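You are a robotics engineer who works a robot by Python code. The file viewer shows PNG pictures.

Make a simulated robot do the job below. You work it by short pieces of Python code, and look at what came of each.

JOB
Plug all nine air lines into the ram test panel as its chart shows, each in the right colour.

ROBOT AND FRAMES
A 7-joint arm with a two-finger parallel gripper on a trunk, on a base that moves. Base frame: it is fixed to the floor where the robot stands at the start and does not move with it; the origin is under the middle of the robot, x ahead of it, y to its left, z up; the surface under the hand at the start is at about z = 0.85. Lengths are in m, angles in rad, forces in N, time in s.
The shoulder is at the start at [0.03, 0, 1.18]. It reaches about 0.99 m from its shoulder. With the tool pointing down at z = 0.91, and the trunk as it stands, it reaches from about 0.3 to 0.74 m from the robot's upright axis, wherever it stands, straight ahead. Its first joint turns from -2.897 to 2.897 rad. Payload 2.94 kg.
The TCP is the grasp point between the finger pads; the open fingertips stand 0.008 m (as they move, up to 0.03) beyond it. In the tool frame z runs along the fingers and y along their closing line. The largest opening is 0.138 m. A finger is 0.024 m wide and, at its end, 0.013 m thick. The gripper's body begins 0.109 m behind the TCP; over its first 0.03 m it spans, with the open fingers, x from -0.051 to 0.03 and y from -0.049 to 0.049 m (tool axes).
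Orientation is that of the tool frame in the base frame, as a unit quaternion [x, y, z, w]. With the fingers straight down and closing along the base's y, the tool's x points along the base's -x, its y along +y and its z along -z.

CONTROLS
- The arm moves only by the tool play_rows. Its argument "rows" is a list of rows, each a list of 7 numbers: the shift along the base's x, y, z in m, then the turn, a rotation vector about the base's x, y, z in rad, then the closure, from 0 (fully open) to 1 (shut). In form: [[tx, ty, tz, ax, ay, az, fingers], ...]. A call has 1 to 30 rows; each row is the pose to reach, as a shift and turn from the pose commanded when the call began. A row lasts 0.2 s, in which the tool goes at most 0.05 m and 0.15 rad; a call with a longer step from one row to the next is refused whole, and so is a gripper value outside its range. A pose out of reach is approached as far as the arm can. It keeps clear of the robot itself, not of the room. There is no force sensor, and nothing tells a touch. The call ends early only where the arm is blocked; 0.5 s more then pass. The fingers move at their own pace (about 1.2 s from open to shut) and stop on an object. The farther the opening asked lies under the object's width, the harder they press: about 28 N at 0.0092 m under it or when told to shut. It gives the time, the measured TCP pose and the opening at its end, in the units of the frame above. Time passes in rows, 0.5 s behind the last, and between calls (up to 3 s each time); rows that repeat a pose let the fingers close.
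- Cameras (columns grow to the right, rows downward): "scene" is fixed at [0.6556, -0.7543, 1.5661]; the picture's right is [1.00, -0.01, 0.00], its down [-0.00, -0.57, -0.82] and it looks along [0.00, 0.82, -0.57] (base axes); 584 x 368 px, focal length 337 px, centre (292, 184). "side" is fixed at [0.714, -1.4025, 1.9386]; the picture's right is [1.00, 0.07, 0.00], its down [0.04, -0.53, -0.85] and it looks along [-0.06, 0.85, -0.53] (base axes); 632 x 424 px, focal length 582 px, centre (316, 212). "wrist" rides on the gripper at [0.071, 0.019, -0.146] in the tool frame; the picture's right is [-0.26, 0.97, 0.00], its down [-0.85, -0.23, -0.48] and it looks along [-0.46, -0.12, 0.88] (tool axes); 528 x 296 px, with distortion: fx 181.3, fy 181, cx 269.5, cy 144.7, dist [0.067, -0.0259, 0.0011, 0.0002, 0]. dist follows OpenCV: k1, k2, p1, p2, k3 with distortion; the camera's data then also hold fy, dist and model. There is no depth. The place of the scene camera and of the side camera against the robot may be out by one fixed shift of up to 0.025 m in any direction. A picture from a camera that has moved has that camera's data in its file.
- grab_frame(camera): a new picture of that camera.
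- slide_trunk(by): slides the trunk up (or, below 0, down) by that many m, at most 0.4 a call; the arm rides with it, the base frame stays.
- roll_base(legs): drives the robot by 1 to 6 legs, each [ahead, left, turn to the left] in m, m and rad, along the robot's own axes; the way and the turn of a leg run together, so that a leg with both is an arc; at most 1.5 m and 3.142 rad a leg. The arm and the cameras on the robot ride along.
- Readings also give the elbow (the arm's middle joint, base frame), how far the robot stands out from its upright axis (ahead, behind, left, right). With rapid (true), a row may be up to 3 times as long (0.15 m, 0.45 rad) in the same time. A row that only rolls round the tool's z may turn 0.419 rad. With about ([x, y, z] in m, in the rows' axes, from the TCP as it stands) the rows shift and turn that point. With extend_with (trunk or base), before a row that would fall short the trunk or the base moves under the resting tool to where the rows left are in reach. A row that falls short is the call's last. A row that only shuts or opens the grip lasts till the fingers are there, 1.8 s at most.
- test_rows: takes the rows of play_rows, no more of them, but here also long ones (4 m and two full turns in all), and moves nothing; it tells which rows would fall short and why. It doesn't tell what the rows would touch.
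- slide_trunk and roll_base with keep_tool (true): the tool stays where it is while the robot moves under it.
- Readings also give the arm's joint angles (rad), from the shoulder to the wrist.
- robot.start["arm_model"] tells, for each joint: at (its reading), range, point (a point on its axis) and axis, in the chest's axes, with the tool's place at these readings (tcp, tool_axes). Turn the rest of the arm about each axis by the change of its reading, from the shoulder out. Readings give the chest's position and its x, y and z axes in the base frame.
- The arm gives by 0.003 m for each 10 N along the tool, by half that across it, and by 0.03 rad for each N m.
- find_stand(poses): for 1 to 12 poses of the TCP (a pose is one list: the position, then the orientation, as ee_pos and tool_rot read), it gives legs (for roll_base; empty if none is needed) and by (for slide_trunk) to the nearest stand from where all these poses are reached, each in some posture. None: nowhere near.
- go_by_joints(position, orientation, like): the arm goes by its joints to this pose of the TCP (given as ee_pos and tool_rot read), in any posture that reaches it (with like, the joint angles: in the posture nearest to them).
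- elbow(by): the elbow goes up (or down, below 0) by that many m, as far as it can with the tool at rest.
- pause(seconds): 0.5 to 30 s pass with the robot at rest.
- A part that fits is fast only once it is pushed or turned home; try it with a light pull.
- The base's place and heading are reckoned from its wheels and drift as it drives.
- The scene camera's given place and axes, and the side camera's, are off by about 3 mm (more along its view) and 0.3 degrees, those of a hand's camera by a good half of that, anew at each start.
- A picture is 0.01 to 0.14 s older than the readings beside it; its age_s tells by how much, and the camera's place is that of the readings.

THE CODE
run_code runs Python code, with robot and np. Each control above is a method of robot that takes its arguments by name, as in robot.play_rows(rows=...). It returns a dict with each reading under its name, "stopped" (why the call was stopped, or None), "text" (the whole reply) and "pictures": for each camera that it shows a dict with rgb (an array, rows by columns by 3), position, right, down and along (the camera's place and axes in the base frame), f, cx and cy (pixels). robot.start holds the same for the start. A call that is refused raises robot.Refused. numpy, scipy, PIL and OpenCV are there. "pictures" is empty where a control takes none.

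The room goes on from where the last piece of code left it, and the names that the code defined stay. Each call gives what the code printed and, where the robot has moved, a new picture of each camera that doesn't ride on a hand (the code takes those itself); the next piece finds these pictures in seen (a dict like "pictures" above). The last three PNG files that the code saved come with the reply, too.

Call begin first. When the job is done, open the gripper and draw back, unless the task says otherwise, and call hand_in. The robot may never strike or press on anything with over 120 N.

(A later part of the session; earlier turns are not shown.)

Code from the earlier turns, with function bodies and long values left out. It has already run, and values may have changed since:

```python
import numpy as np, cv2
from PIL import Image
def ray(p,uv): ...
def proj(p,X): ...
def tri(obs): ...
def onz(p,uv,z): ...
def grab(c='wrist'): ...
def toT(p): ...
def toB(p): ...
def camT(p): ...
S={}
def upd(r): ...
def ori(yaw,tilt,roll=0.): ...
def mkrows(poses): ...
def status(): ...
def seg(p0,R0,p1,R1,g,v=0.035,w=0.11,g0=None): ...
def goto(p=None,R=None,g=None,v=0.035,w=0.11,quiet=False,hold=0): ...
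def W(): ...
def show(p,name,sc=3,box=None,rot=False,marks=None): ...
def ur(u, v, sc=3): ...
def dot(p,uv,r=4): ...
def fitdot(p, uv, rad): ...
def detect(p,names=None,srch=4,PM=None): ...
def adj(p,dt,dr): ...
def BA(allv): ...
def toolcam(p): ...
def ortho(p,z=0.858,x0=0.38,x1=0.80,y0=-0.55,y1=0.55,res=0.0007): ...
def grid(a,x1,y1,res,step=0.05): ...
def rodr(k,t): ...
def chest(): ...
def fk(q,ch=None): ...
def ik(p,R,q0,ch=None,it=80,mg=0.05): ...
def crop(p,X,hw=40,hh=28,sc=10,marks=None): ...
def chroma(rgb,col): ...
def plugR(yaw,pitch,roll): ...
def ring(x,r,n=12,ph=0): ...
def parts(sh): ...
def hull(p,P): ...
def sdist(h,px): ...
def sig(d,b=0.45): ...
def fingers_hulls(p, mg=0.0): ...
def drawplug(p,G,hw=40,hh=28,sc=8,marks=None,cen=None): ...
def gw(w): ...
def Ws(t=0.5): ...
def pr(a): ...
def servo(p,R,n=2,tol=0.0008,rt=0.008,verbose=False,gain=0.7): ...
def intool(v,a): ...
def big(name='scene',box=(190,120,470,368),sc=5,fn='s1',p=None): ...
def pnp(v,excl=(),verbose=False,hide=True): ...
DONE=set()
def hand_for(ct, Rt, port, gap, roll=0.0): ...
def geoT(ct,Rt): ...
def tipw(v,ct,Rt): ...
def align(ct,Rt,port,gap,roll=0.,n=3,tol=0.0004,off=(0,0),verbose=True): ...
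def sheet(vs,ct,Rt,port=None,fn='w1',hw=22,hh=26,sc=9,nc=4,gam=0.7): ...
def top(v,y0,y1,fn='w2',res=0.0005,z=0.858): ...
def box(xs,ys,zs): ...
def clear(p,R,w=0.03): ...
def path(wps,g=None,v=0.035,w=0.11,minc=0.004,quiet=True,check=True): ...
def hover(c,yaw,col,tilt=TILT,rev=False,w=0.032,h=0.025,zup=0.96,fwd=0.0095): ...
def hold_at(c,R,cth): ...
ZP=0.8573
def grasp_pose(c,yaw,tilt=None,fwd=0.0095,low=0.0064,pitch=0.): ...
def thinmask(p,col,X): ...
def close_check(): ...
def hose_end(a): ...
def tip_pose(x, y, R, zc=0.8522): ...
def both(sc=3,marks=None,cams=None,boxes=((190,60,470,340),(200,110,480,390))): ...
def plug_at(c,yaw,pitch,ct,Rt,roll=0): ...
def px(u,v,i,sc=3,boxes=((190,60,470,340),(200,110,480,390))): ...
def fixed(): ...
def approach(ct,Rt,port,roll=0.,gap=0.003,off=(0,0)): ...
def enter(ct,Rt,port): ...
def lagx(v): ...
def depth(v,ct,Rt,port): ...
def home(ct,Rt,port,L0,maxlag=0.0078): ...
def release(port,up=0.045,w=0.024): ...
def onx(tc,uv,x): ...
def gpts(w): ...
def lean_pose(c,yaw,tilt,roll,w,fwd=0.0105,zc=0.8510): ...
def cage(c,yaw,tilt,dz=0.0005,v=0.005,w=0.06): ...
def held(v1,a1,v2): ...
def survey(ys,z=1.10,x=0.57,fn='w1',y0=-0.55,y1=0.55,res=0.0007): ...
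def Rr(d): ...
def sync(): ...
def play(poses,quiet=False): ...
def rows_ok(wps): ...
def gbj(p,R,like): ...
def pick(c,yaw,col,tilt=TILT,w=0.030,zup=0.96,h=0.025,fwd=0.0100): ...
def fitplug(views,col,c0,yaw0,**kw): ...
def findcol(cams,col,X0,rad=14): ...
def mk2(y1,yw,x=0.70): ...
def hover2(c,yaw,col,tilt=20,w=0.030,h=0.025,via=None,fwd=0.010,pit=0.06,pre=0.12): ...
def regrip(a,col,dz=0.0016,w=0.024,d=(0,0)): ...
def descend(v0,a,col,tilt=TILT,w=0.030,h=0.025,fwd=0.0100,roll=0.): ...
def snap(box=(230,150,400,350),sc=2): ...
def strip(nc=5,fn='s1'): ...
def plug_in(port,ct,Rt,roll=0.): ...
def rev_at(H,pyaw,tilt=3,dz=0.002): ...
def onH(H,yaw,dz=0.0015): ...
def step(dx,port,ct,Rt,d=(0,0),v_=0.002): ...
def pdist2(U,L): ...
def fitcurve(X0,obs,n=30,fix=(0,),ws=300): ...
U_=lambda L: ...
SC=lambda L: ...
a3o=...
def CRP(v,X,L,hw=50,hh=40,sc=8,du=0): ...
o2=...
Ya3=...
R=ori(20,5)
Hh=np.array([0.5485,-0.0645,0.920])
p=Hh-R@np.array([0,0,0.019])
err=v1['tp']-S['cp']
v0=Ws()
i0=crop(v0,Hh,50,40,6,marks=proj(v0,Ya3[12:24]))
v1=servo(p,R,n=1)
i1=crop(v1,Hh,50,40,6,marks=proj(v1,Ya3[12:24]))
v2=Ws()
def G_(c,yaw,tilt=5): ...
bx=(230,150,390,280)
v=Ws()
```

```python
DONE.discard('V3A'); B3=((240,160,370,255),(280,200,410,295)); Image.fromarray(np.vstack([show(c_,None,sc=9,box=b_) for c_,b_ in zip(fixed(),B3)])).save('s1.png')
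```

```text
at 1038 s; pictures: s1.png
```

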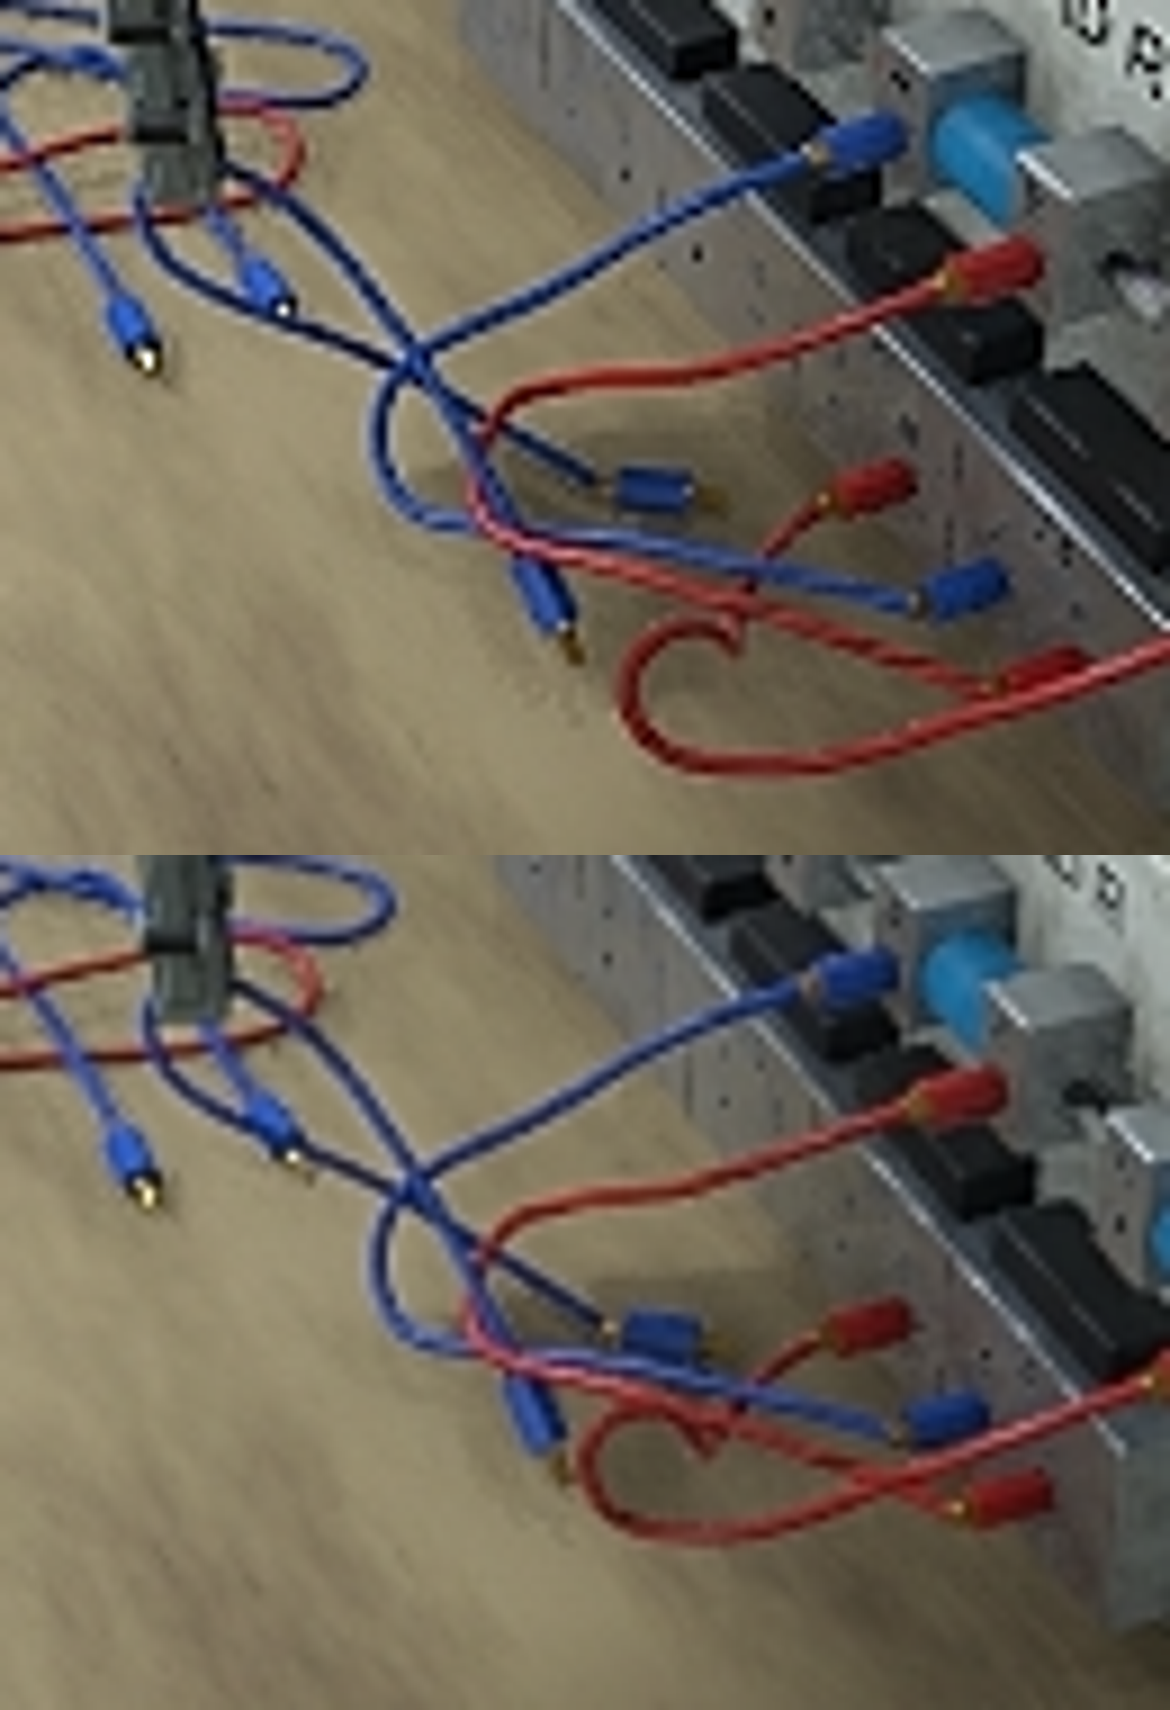

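```python
ims=[]; bx=(230,120,390,270)
for q_ in (G_([0.555,0.055,1.02],-35),G_([0.55,0.04,1.06],-40),G_([0.545,0.03,1.10],-45)):
    path([q_],v=0.007,w=0.05); snap(bx,3); print(S['w'])
    if S['w']<0.002: break
strip(3)
```

```text
0.0057
0.0045
0.0064
at 1047 s; pictures: scene, side, s1.png
```

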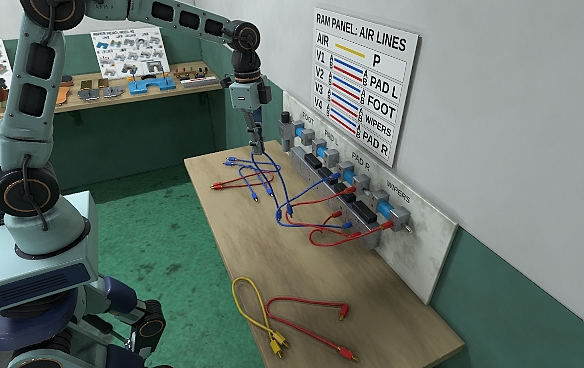

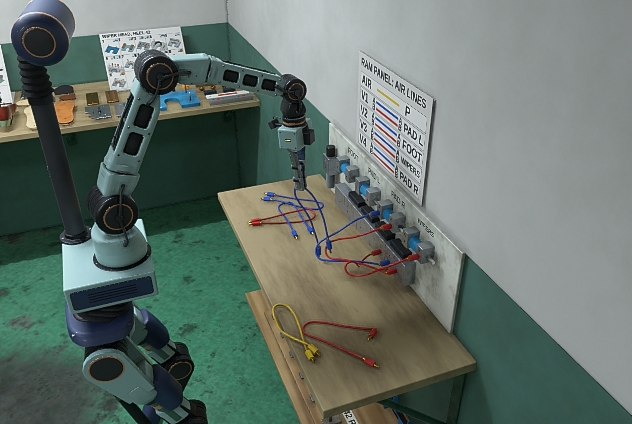

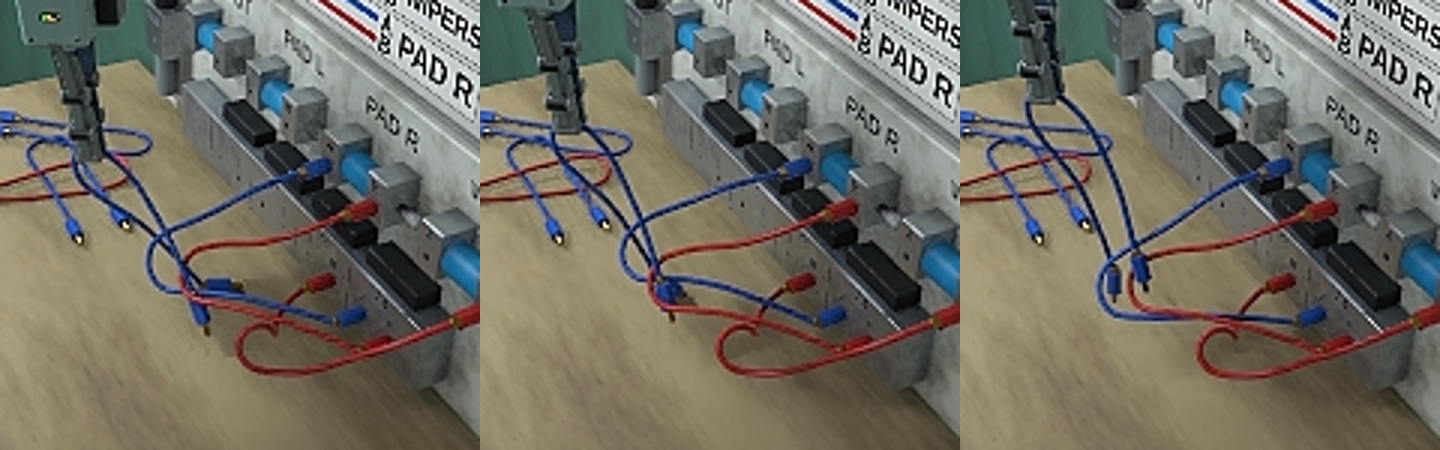

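```python
def G_(c,yaw,tilt=5,roll=0): R=ori(yaw,tilt,roll); return np.array(c)-R@np.array([0,0,0.019]),R
w=[G_([0.54,0.04,1.16],-55),G_([0.58,0.08,1.17],-90),G_([0.63,0.065,1.13],-90)]
w2=[G_([0.62,0.06,1.08],-90,5,5),G_([0.54,0.055,1.02],-90,5,30),G_([0.47,0.055,0.93],-90,5,50),G_([0.46,0.055,0.895],-90,5,52)]
t=rows_ok(w+w2); print(t,[clear(p,R,0.03) for p,R in w2]); ims=[]; bx=(210,120,370,270)
for q_ in w:
    path([q_],v=0.008,w=0.06); snap(bx,3); print(S['w'])
    if S['w']<0.002: break
strip(3)
```

```text
would fall short: row 6, 7 (row 6: joint 4 at its end (1 is at the shoulder); short by 0.031 m and 0.087 rad; the last pose is in reach with the trunk moved by -0.25 m; with extend_with the robot looks for a place from which the rows are in reach) [(0.1011, 'tip'), (0.1716, 'kn'), (0.0667, 'kn'), (0.0303, 'kn')]
0.0039
0.0039
0.0039
at 1058 s; pictures: scene, side, s1.png
```

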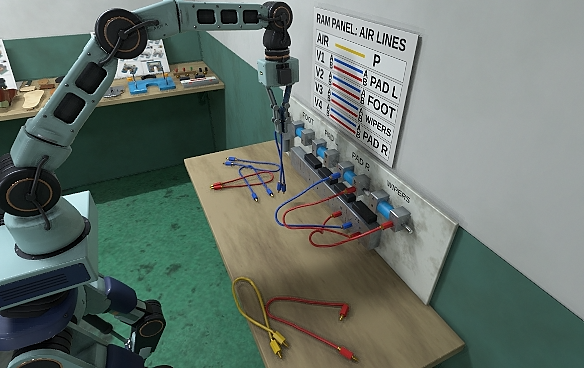

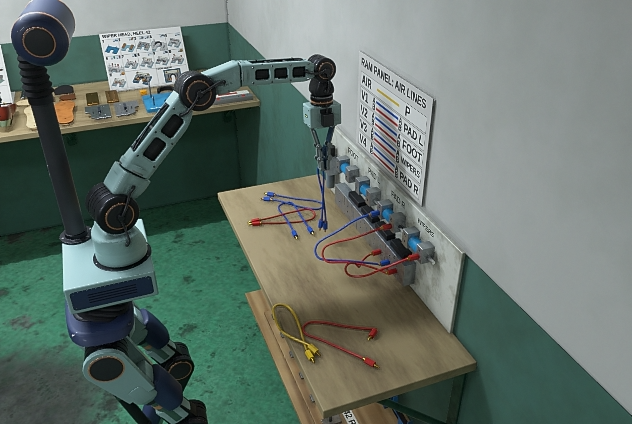

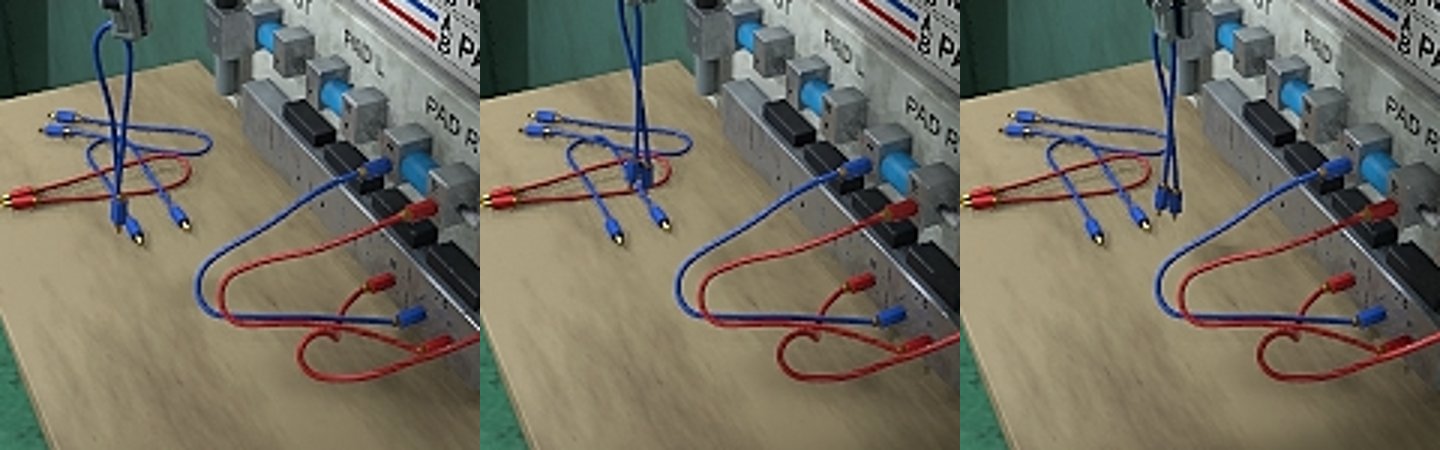

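```python
w2=[G_([0.65,0.055,1.13],-90),G_([0.65,0.055,1.085],-90,5,0),G_([0.60,0.055,1.04],-90,5,12),G_([0.53,0.055,0.97],-90,5,28),G_([0.475,0.055,0.90],-90,5,32),G_([0.47,0.055,0.88],-90,5,32)]
t=rows_ok(w2); print(t,[clear(p,R,0.03) for p,R in w2]); ims=[]; bx=(210,120,370,270)
if 'every' in t:
    for q_ in w2:
        path([q_],v=0.008,w=0.06); snap(bx,3); print(S['w'])
    strip(3); v=Ws(); show(v,'w1',rot=True,sc=2)
```

```text
every row is in reach [(0.088, 'wrist'), (0.0727, 'tip'), (0.1196, 'tip'), (0.1231, 'kn'), (0.0501, 'kn'), (0.0301, 'kn')]
0.0035
0.0035
0.0035
0.0035
0.0035
0.0035
at 1074 s; pictures: scene, side, s1.png, w1.png
```

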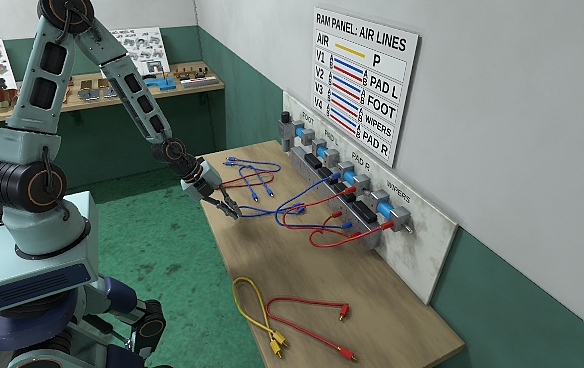

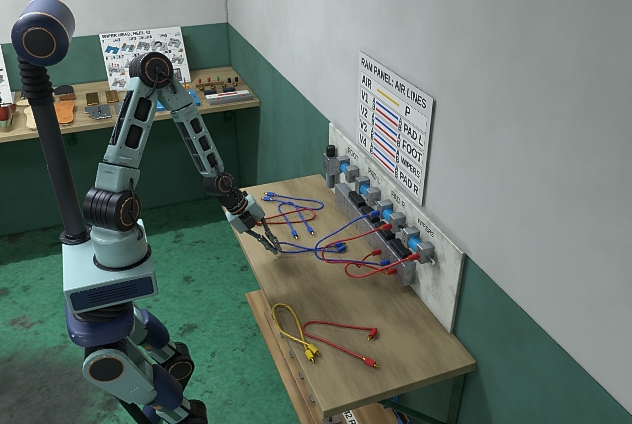

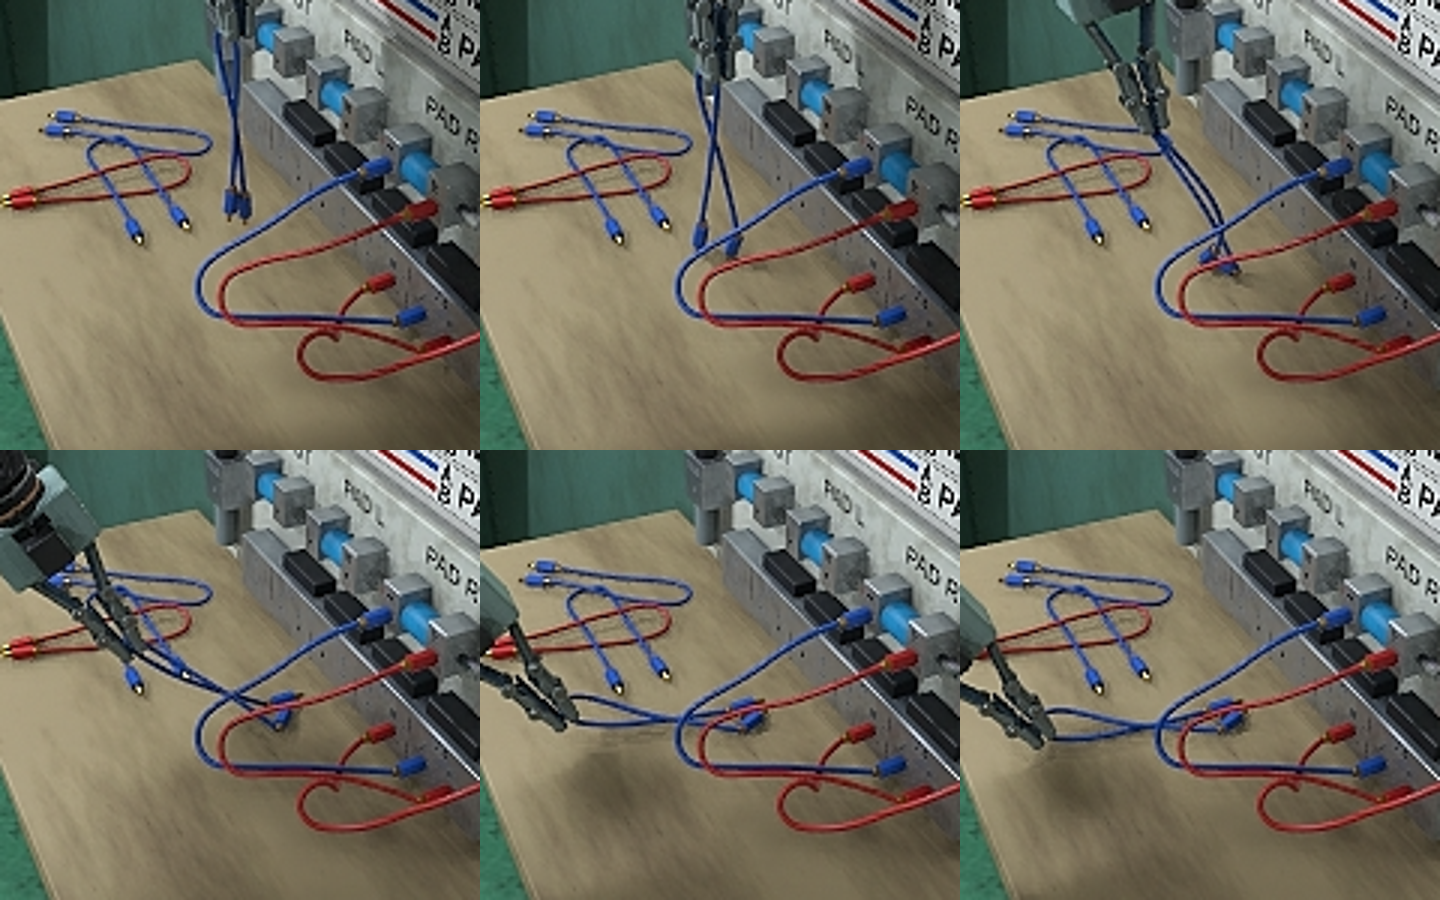

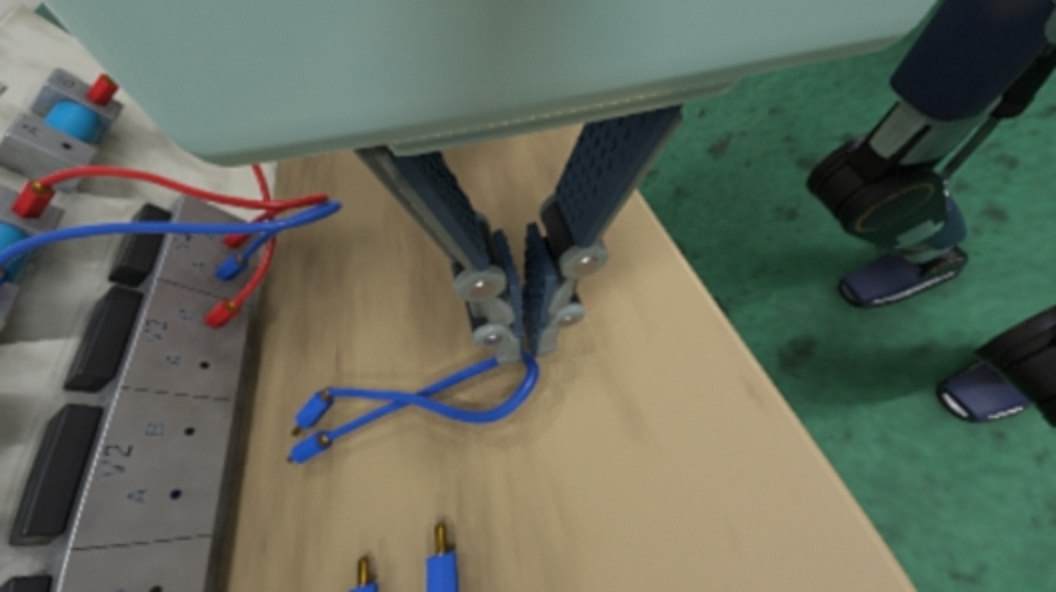

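```python
path([G_([0.455,0.058,0.872],-90,5,28)],v=0.005); goto(g=gw(0.035),quiet=True); path([(S['cp']-S['cR'][:,2]*0.05,None)],v=0.012)
path([([0.52,0.06,1.0],ori(-40,10)),([0.62,0.04,0.96],ori(10,12))],v=0.03); goto(g=gw(0.09),quiet=True)
v=pnp(Ws()); show(v,'w1',rot=True,sc=3); Image.fromarray(grid(ortho(v,0.8585,0.52,0.74,-0.08,0.14,0.00025),0.74,0.14,0.00025,0.02)).save('w2.png'); print(status())
```

```text
t=1082.5 p=[0.6217 0.0383 0.9598] err_mm=[ 1.7 -1.7 -0.2] roterr=[ 0.004 -0.001 -0.001] w=0.0901 q=[ 0.15  0.67  0.29  1.61 -0.24  0.68  0.06]
at 1083 s; pictures: scene, side, w1.png, w2.png
```

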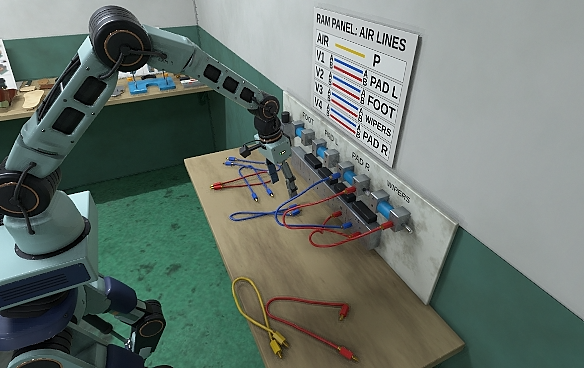

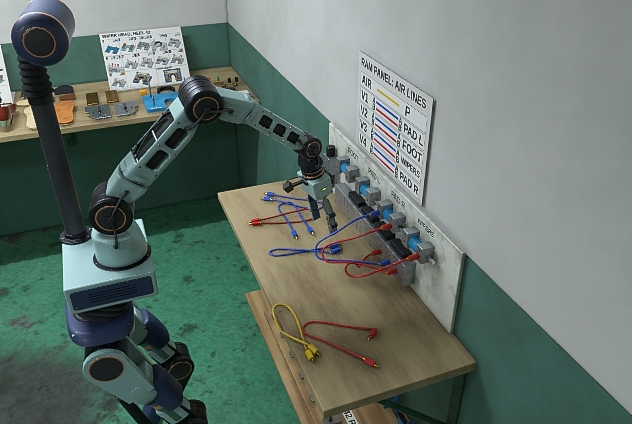

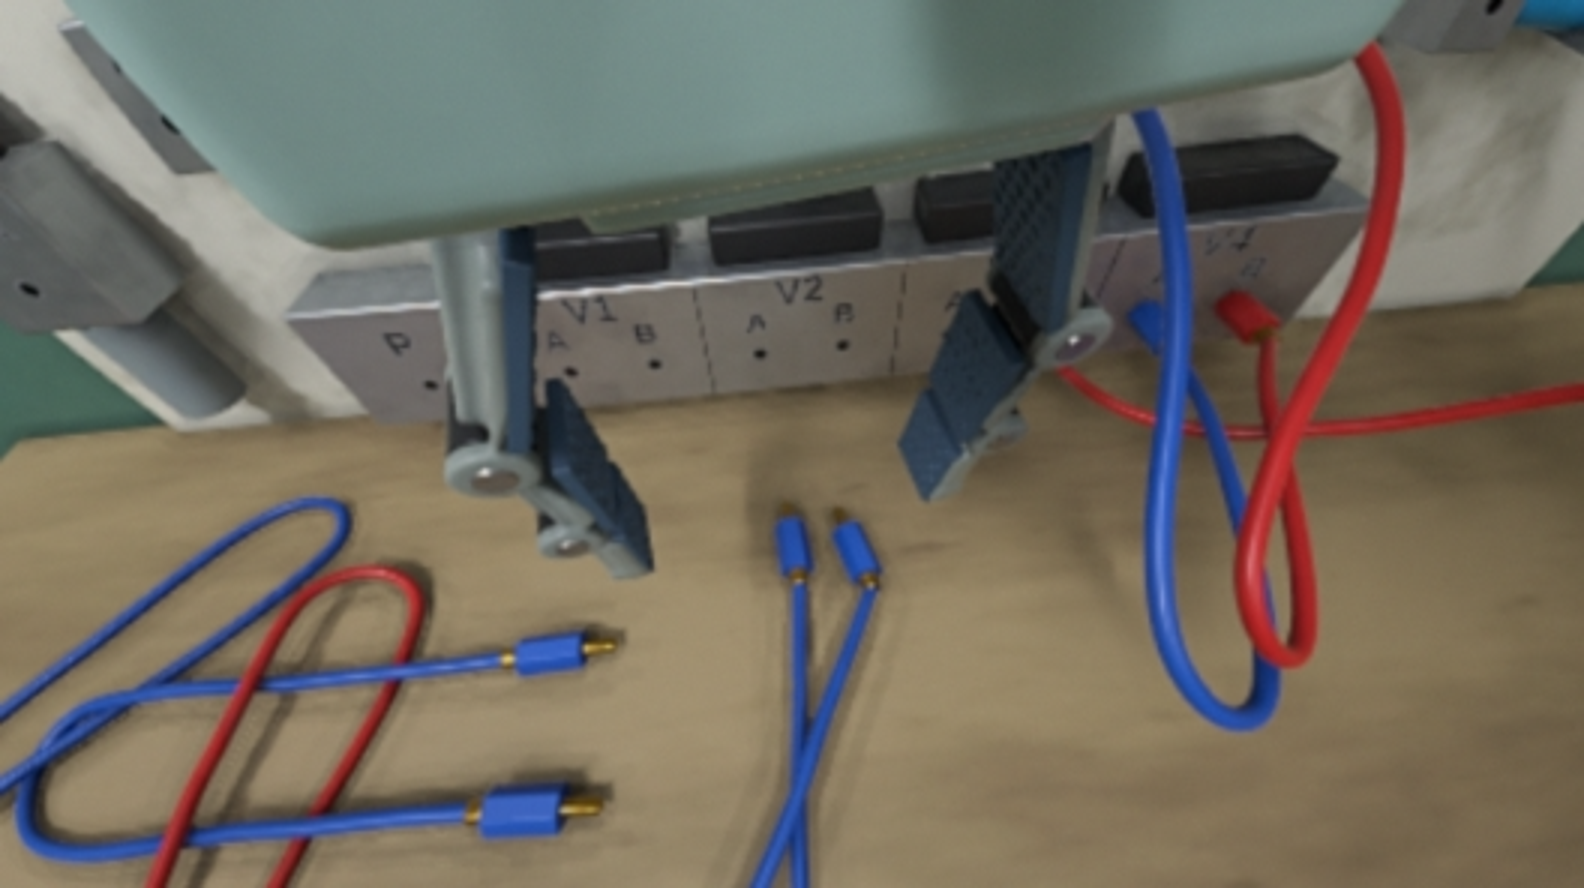

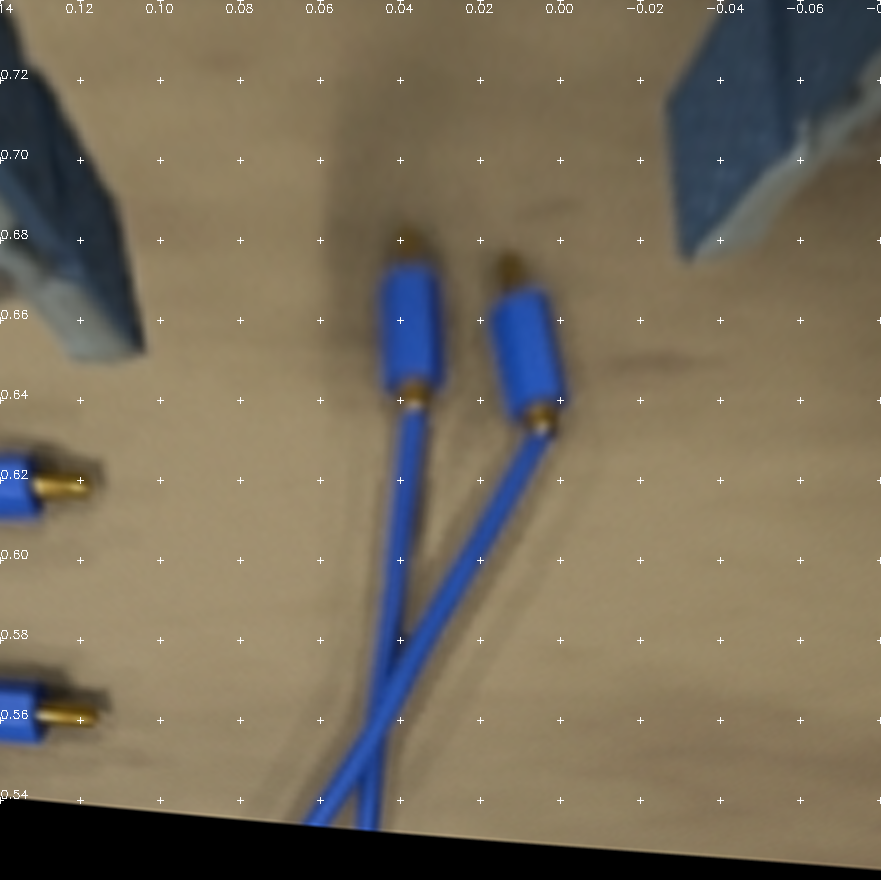

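```python
goto(g=gw(0.0185),quiet=True); c=np.array([0.657,0.037,ZP]); p,R=grasp_pose(c,2,8,fwd=-0.005)
path([(p+[0,0,0.022],R)],v=0.015); v0=Ws()
a,e,G=fitplug([v0],'b',c,2,sd=(.004,.004,.0002,.1,.005,.02),iters=(1.5,0.8,0.5)); print(pr(a),e)
Image.fromarray(drawplug(v0,G,60,45,8)).save('w1.png'); print(status())
```

```text
c=[0.6558 0.0382 0.8573] ypr=[ 3.2 -0.   0. ] 0.05310682109194779
t=1085.3 p=[0.6377 0.0364 0.9052] err_mm=[1.7 0.2 0.9] roterr=[-0.002  0.    -0.001] w=0.0182 q=[ 0.08  0.83  0.21  1.48 -0.24  0.72  0.19]
at 1085 s; pictures: scene, side, w1.png
```

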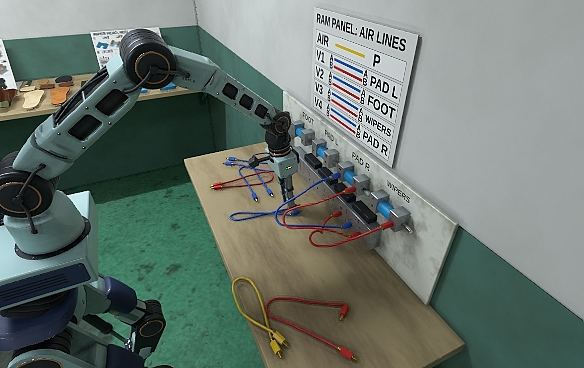

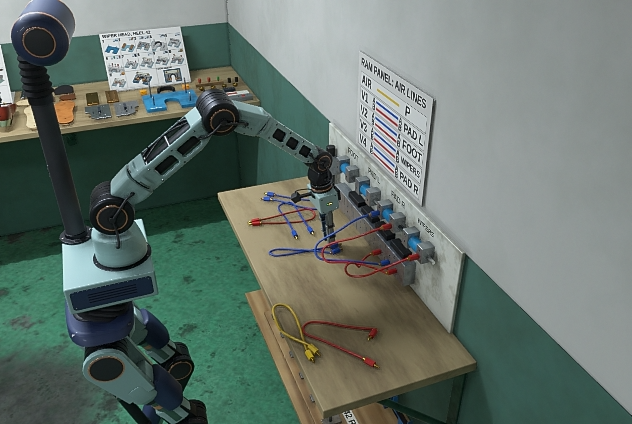

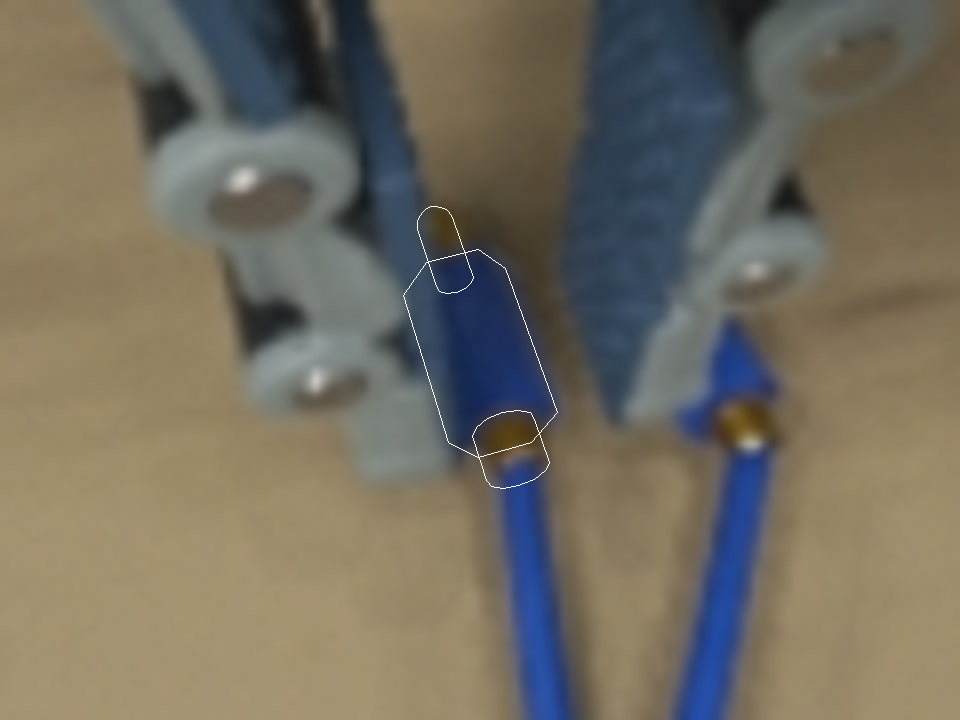

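```python
c=np.array([0.6562,0.0378,ZP]); p,R=grasp_pose(c,2,8,fwd=-0.003); p=p+[0,0,0.002]; err=v0['tp']-S['cp']
path([(p-err+[0,0,0.012],R),(p-err,R)],v=0.005,minc=0.001); v1=Ws(); print(status(),(v1['tp']+v1['tR']@[.012,0,.03])[2])
path([(S['cp']+[0.008,0,0],None)],v=0.004,minc=0.001)
for w_ in (0.026,0.034,0.042,0.05): goto(g=gw(w_),quiet=True)
goto(g=gw(0.042),quiet=True); path([(S['cp']+[-0.01,-0.015,0.04],None)],v=0.01); v=pnp(Ws()); show(v,'w1',rot=True,sc=3)
Image.fromarray(grid(ortho(v,0.8585,0.56,0.72,-0.06,0.10,0.00025),0.72,0.10,0.00025,0.02)).save('w2.png')
```

```text
t=1087.0 p=[0.6376 0.0359 0.8849] err_mm=[ 2.1 -2.1  1.6] roterr=[-0.002  0.    -0.001] w=0.0182 q=[ 0.07  0.86  0.2   1.48 -0.25  0.69  0.2 ] 0.8537377886179665
at 1093 s; pictures: scene, side, w1.png, w2.png
```

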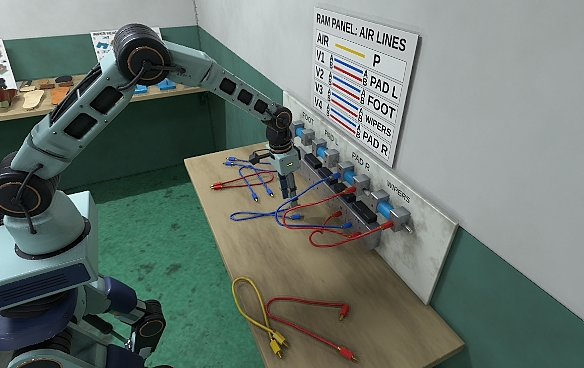

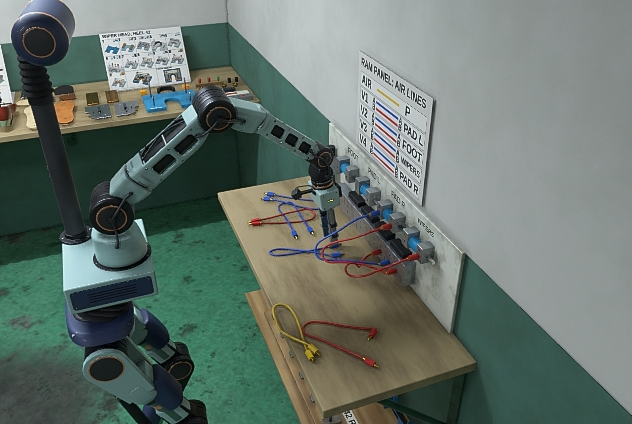

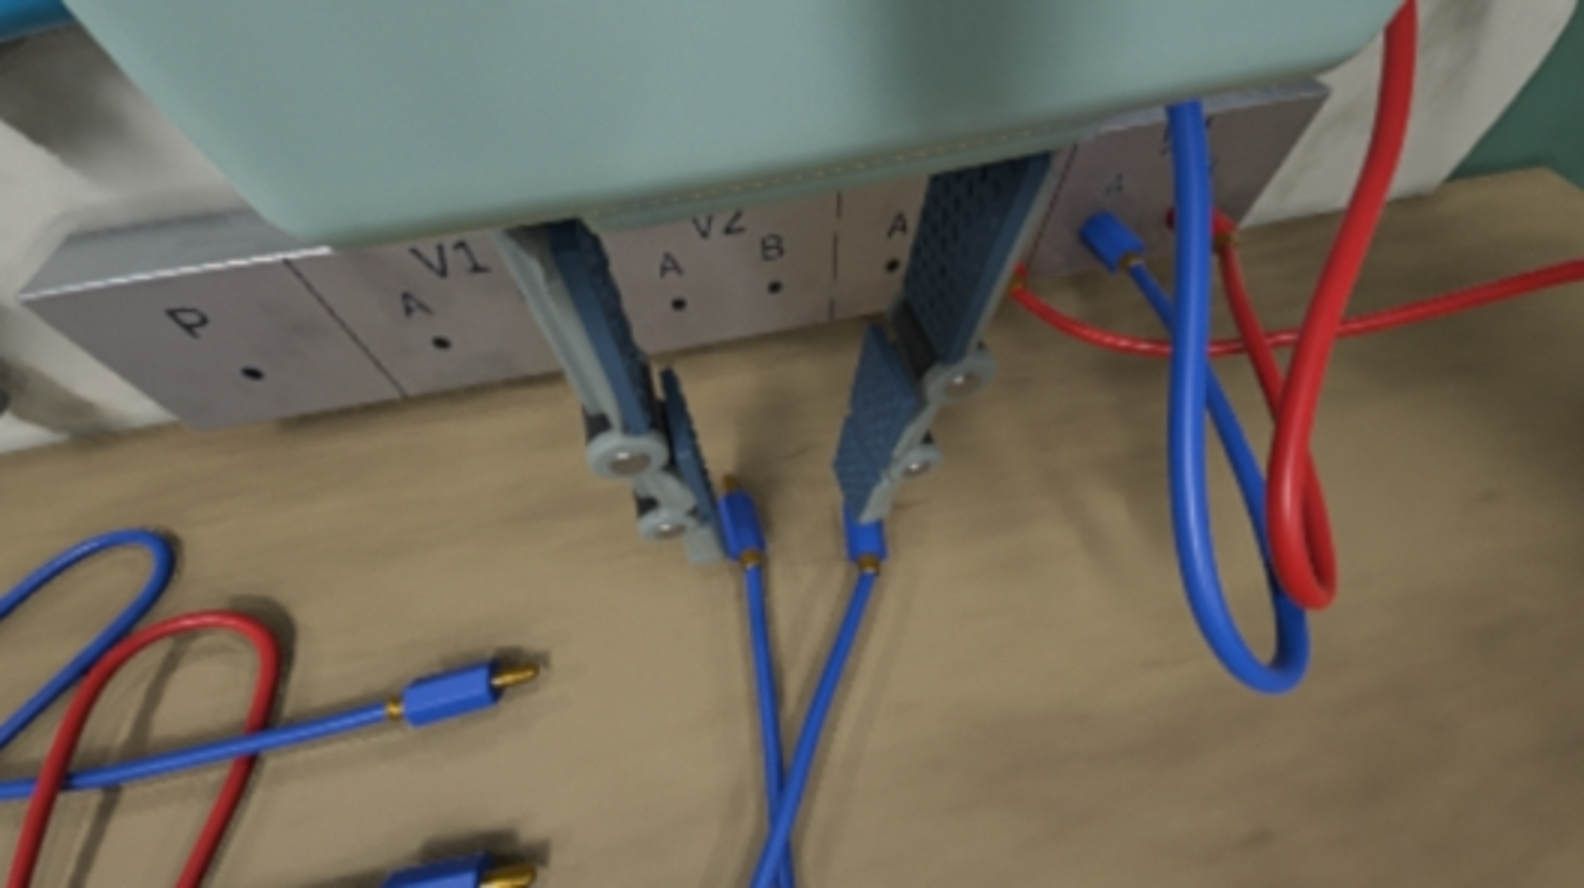

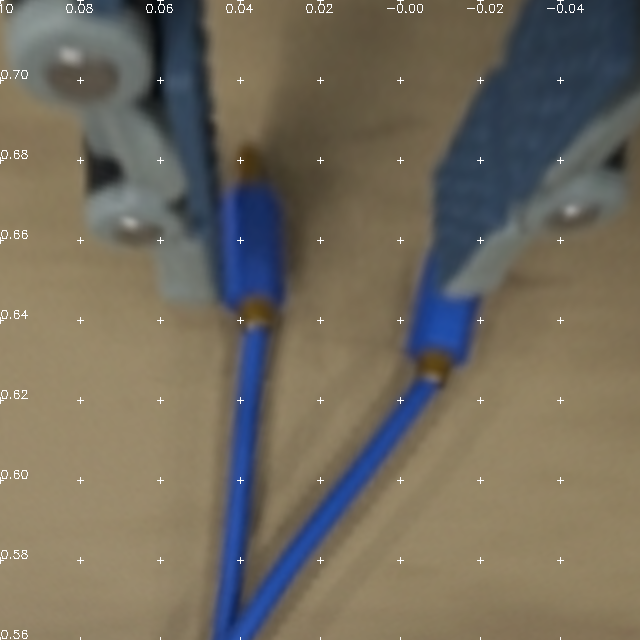

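```python
v0,a,G=hover2([0.644,-0.012,ZP],-10,'b',tilt=15,w=0.027,pre=0.001)
assert np.linalg.norm(a[:2]-[0.644,-0.012])<0.008
ct,Rt,vs=descend(v0,a,'b',tilt=15); print(ct)
w=[plug_at([0.645,-0.01,0.885],-10,0,ct,Rt),plug_at([0.675,0.06,0.885],0,0,ct,Rt),onH((0.688,0.082),8,0.012),onH((0.685,0.082),10,0.0008)]
print([clear(p,R,0.03) for p,R in w]); path(w,v=0.008,w=0.06,minc=0.001); goto(g=gw(0.028),quiet=True); path([(S['cp']+[-0.012,0,0.035],None)],v=0.008)
path([([0.63,0.05,0.94],ori(0,15))],v=0.02); v=pnp(Ws()); show(v,'w1',rot=True,sc=3); print(status())
```

```text
clear at grasp (0.0344, 'kn')
c=[ 0.6424 -0.0119  0.8573] ypr=[-11.3  -0.    0.1] 0.058 t=1095.4 p=[ 0.6349 -0.0122  0.9084] err_mm=[ 0.1 -1.9  0.4] roterr=[ 0.002  0.003 -0.004] w=0.0272 q=[ 0.07  0.75  0.1   1.63 -0.22  0.52  0.36]
low c=[ 0.6425 -0.0114  0.8573] ypr=[-11.8  -0.    0.1] 0.083 corner z 0.8503 [-0.0024  0.0005  0.0266]
closed t=1100.7 p=[ 0.6332 -0.0098  0.8829] err_mm=[ 1.9 -1.6  0.2] roterr=[ 0.003  0.001 -0.002] w=0.0159 q=[ 0.05  0.79  0.08  1.64 -0.23  0.47  0.38]
[-0.0024  0.0008  0.0266]
[(0.0616, 'kn'), (0.0612, 'mod'), (0.0249, 'mod'), (0.0272, 'mod')]
t=1109.3 p=[0.6317 0.0491 0.9393] err_mm=[ 1.7 -0.9 -0.7] roterr=[ 0.002 -0.002 -0.   ] w=0.0277 q=[ 0.04  0.69  0.18  1.64 -0.25  0.57  0.28]
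at 1109 s; pictures: scene, side, w2.png, w1.png
```

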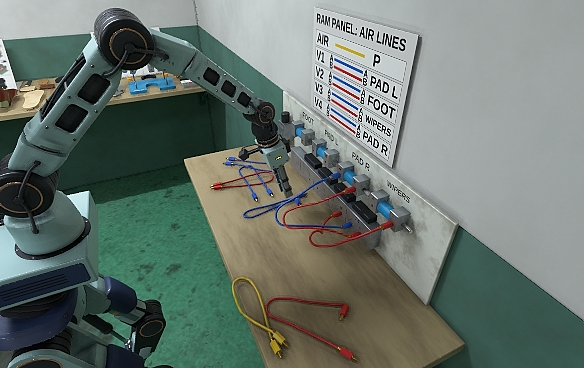

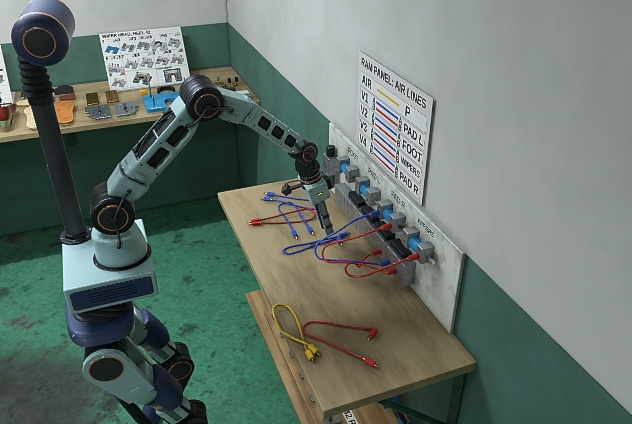

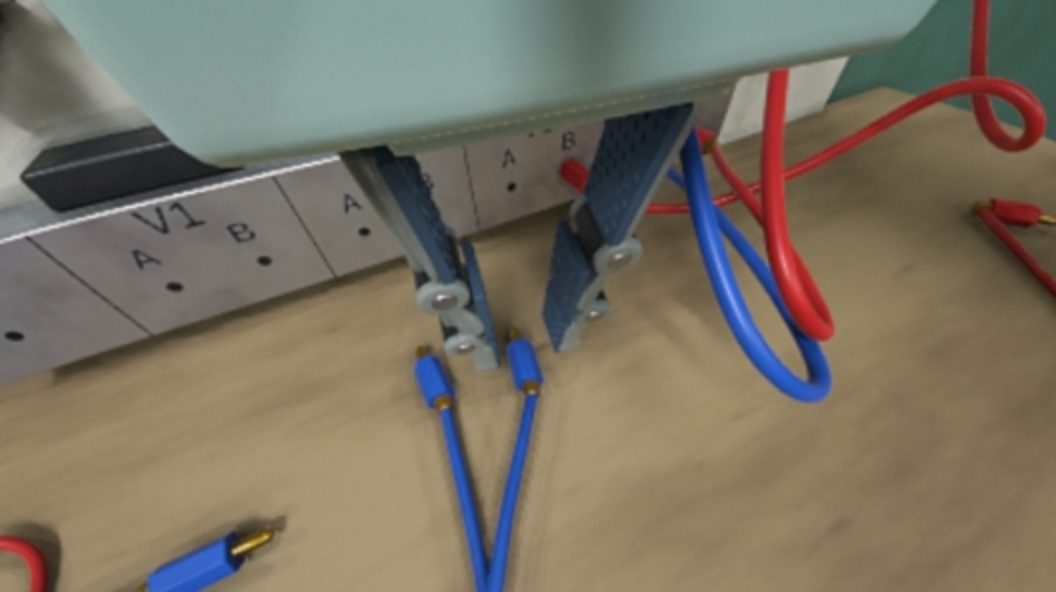

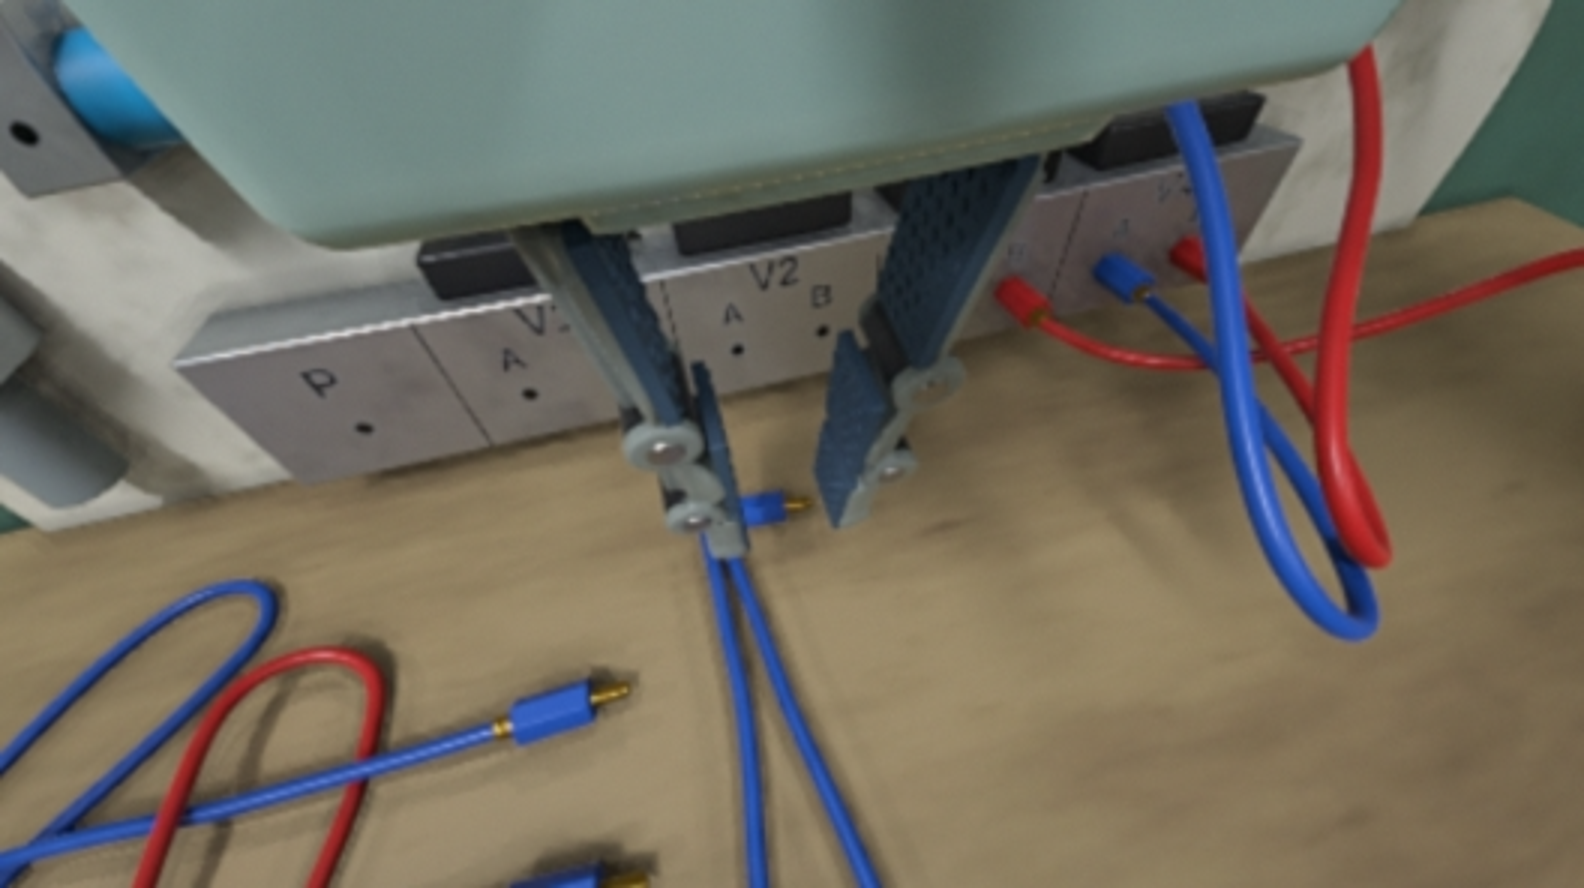

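```python
path([([0.64,0.07,0.95],ori(0,12))],v=0.02); goto(g=gw(0.09),quiet=True); v=pnp(Ws()); show(v,'w1',rot=True,sc=3)
Image.fromarray(grid(ortho(v,0.8585,0.58,0.75,-0.02,0.16,0.00025),0.75,0.16,0.00025,0.02)).save('w2.png')
```

```text
at 1112 s; pictures: scene, side, w1.png, w2.png
```

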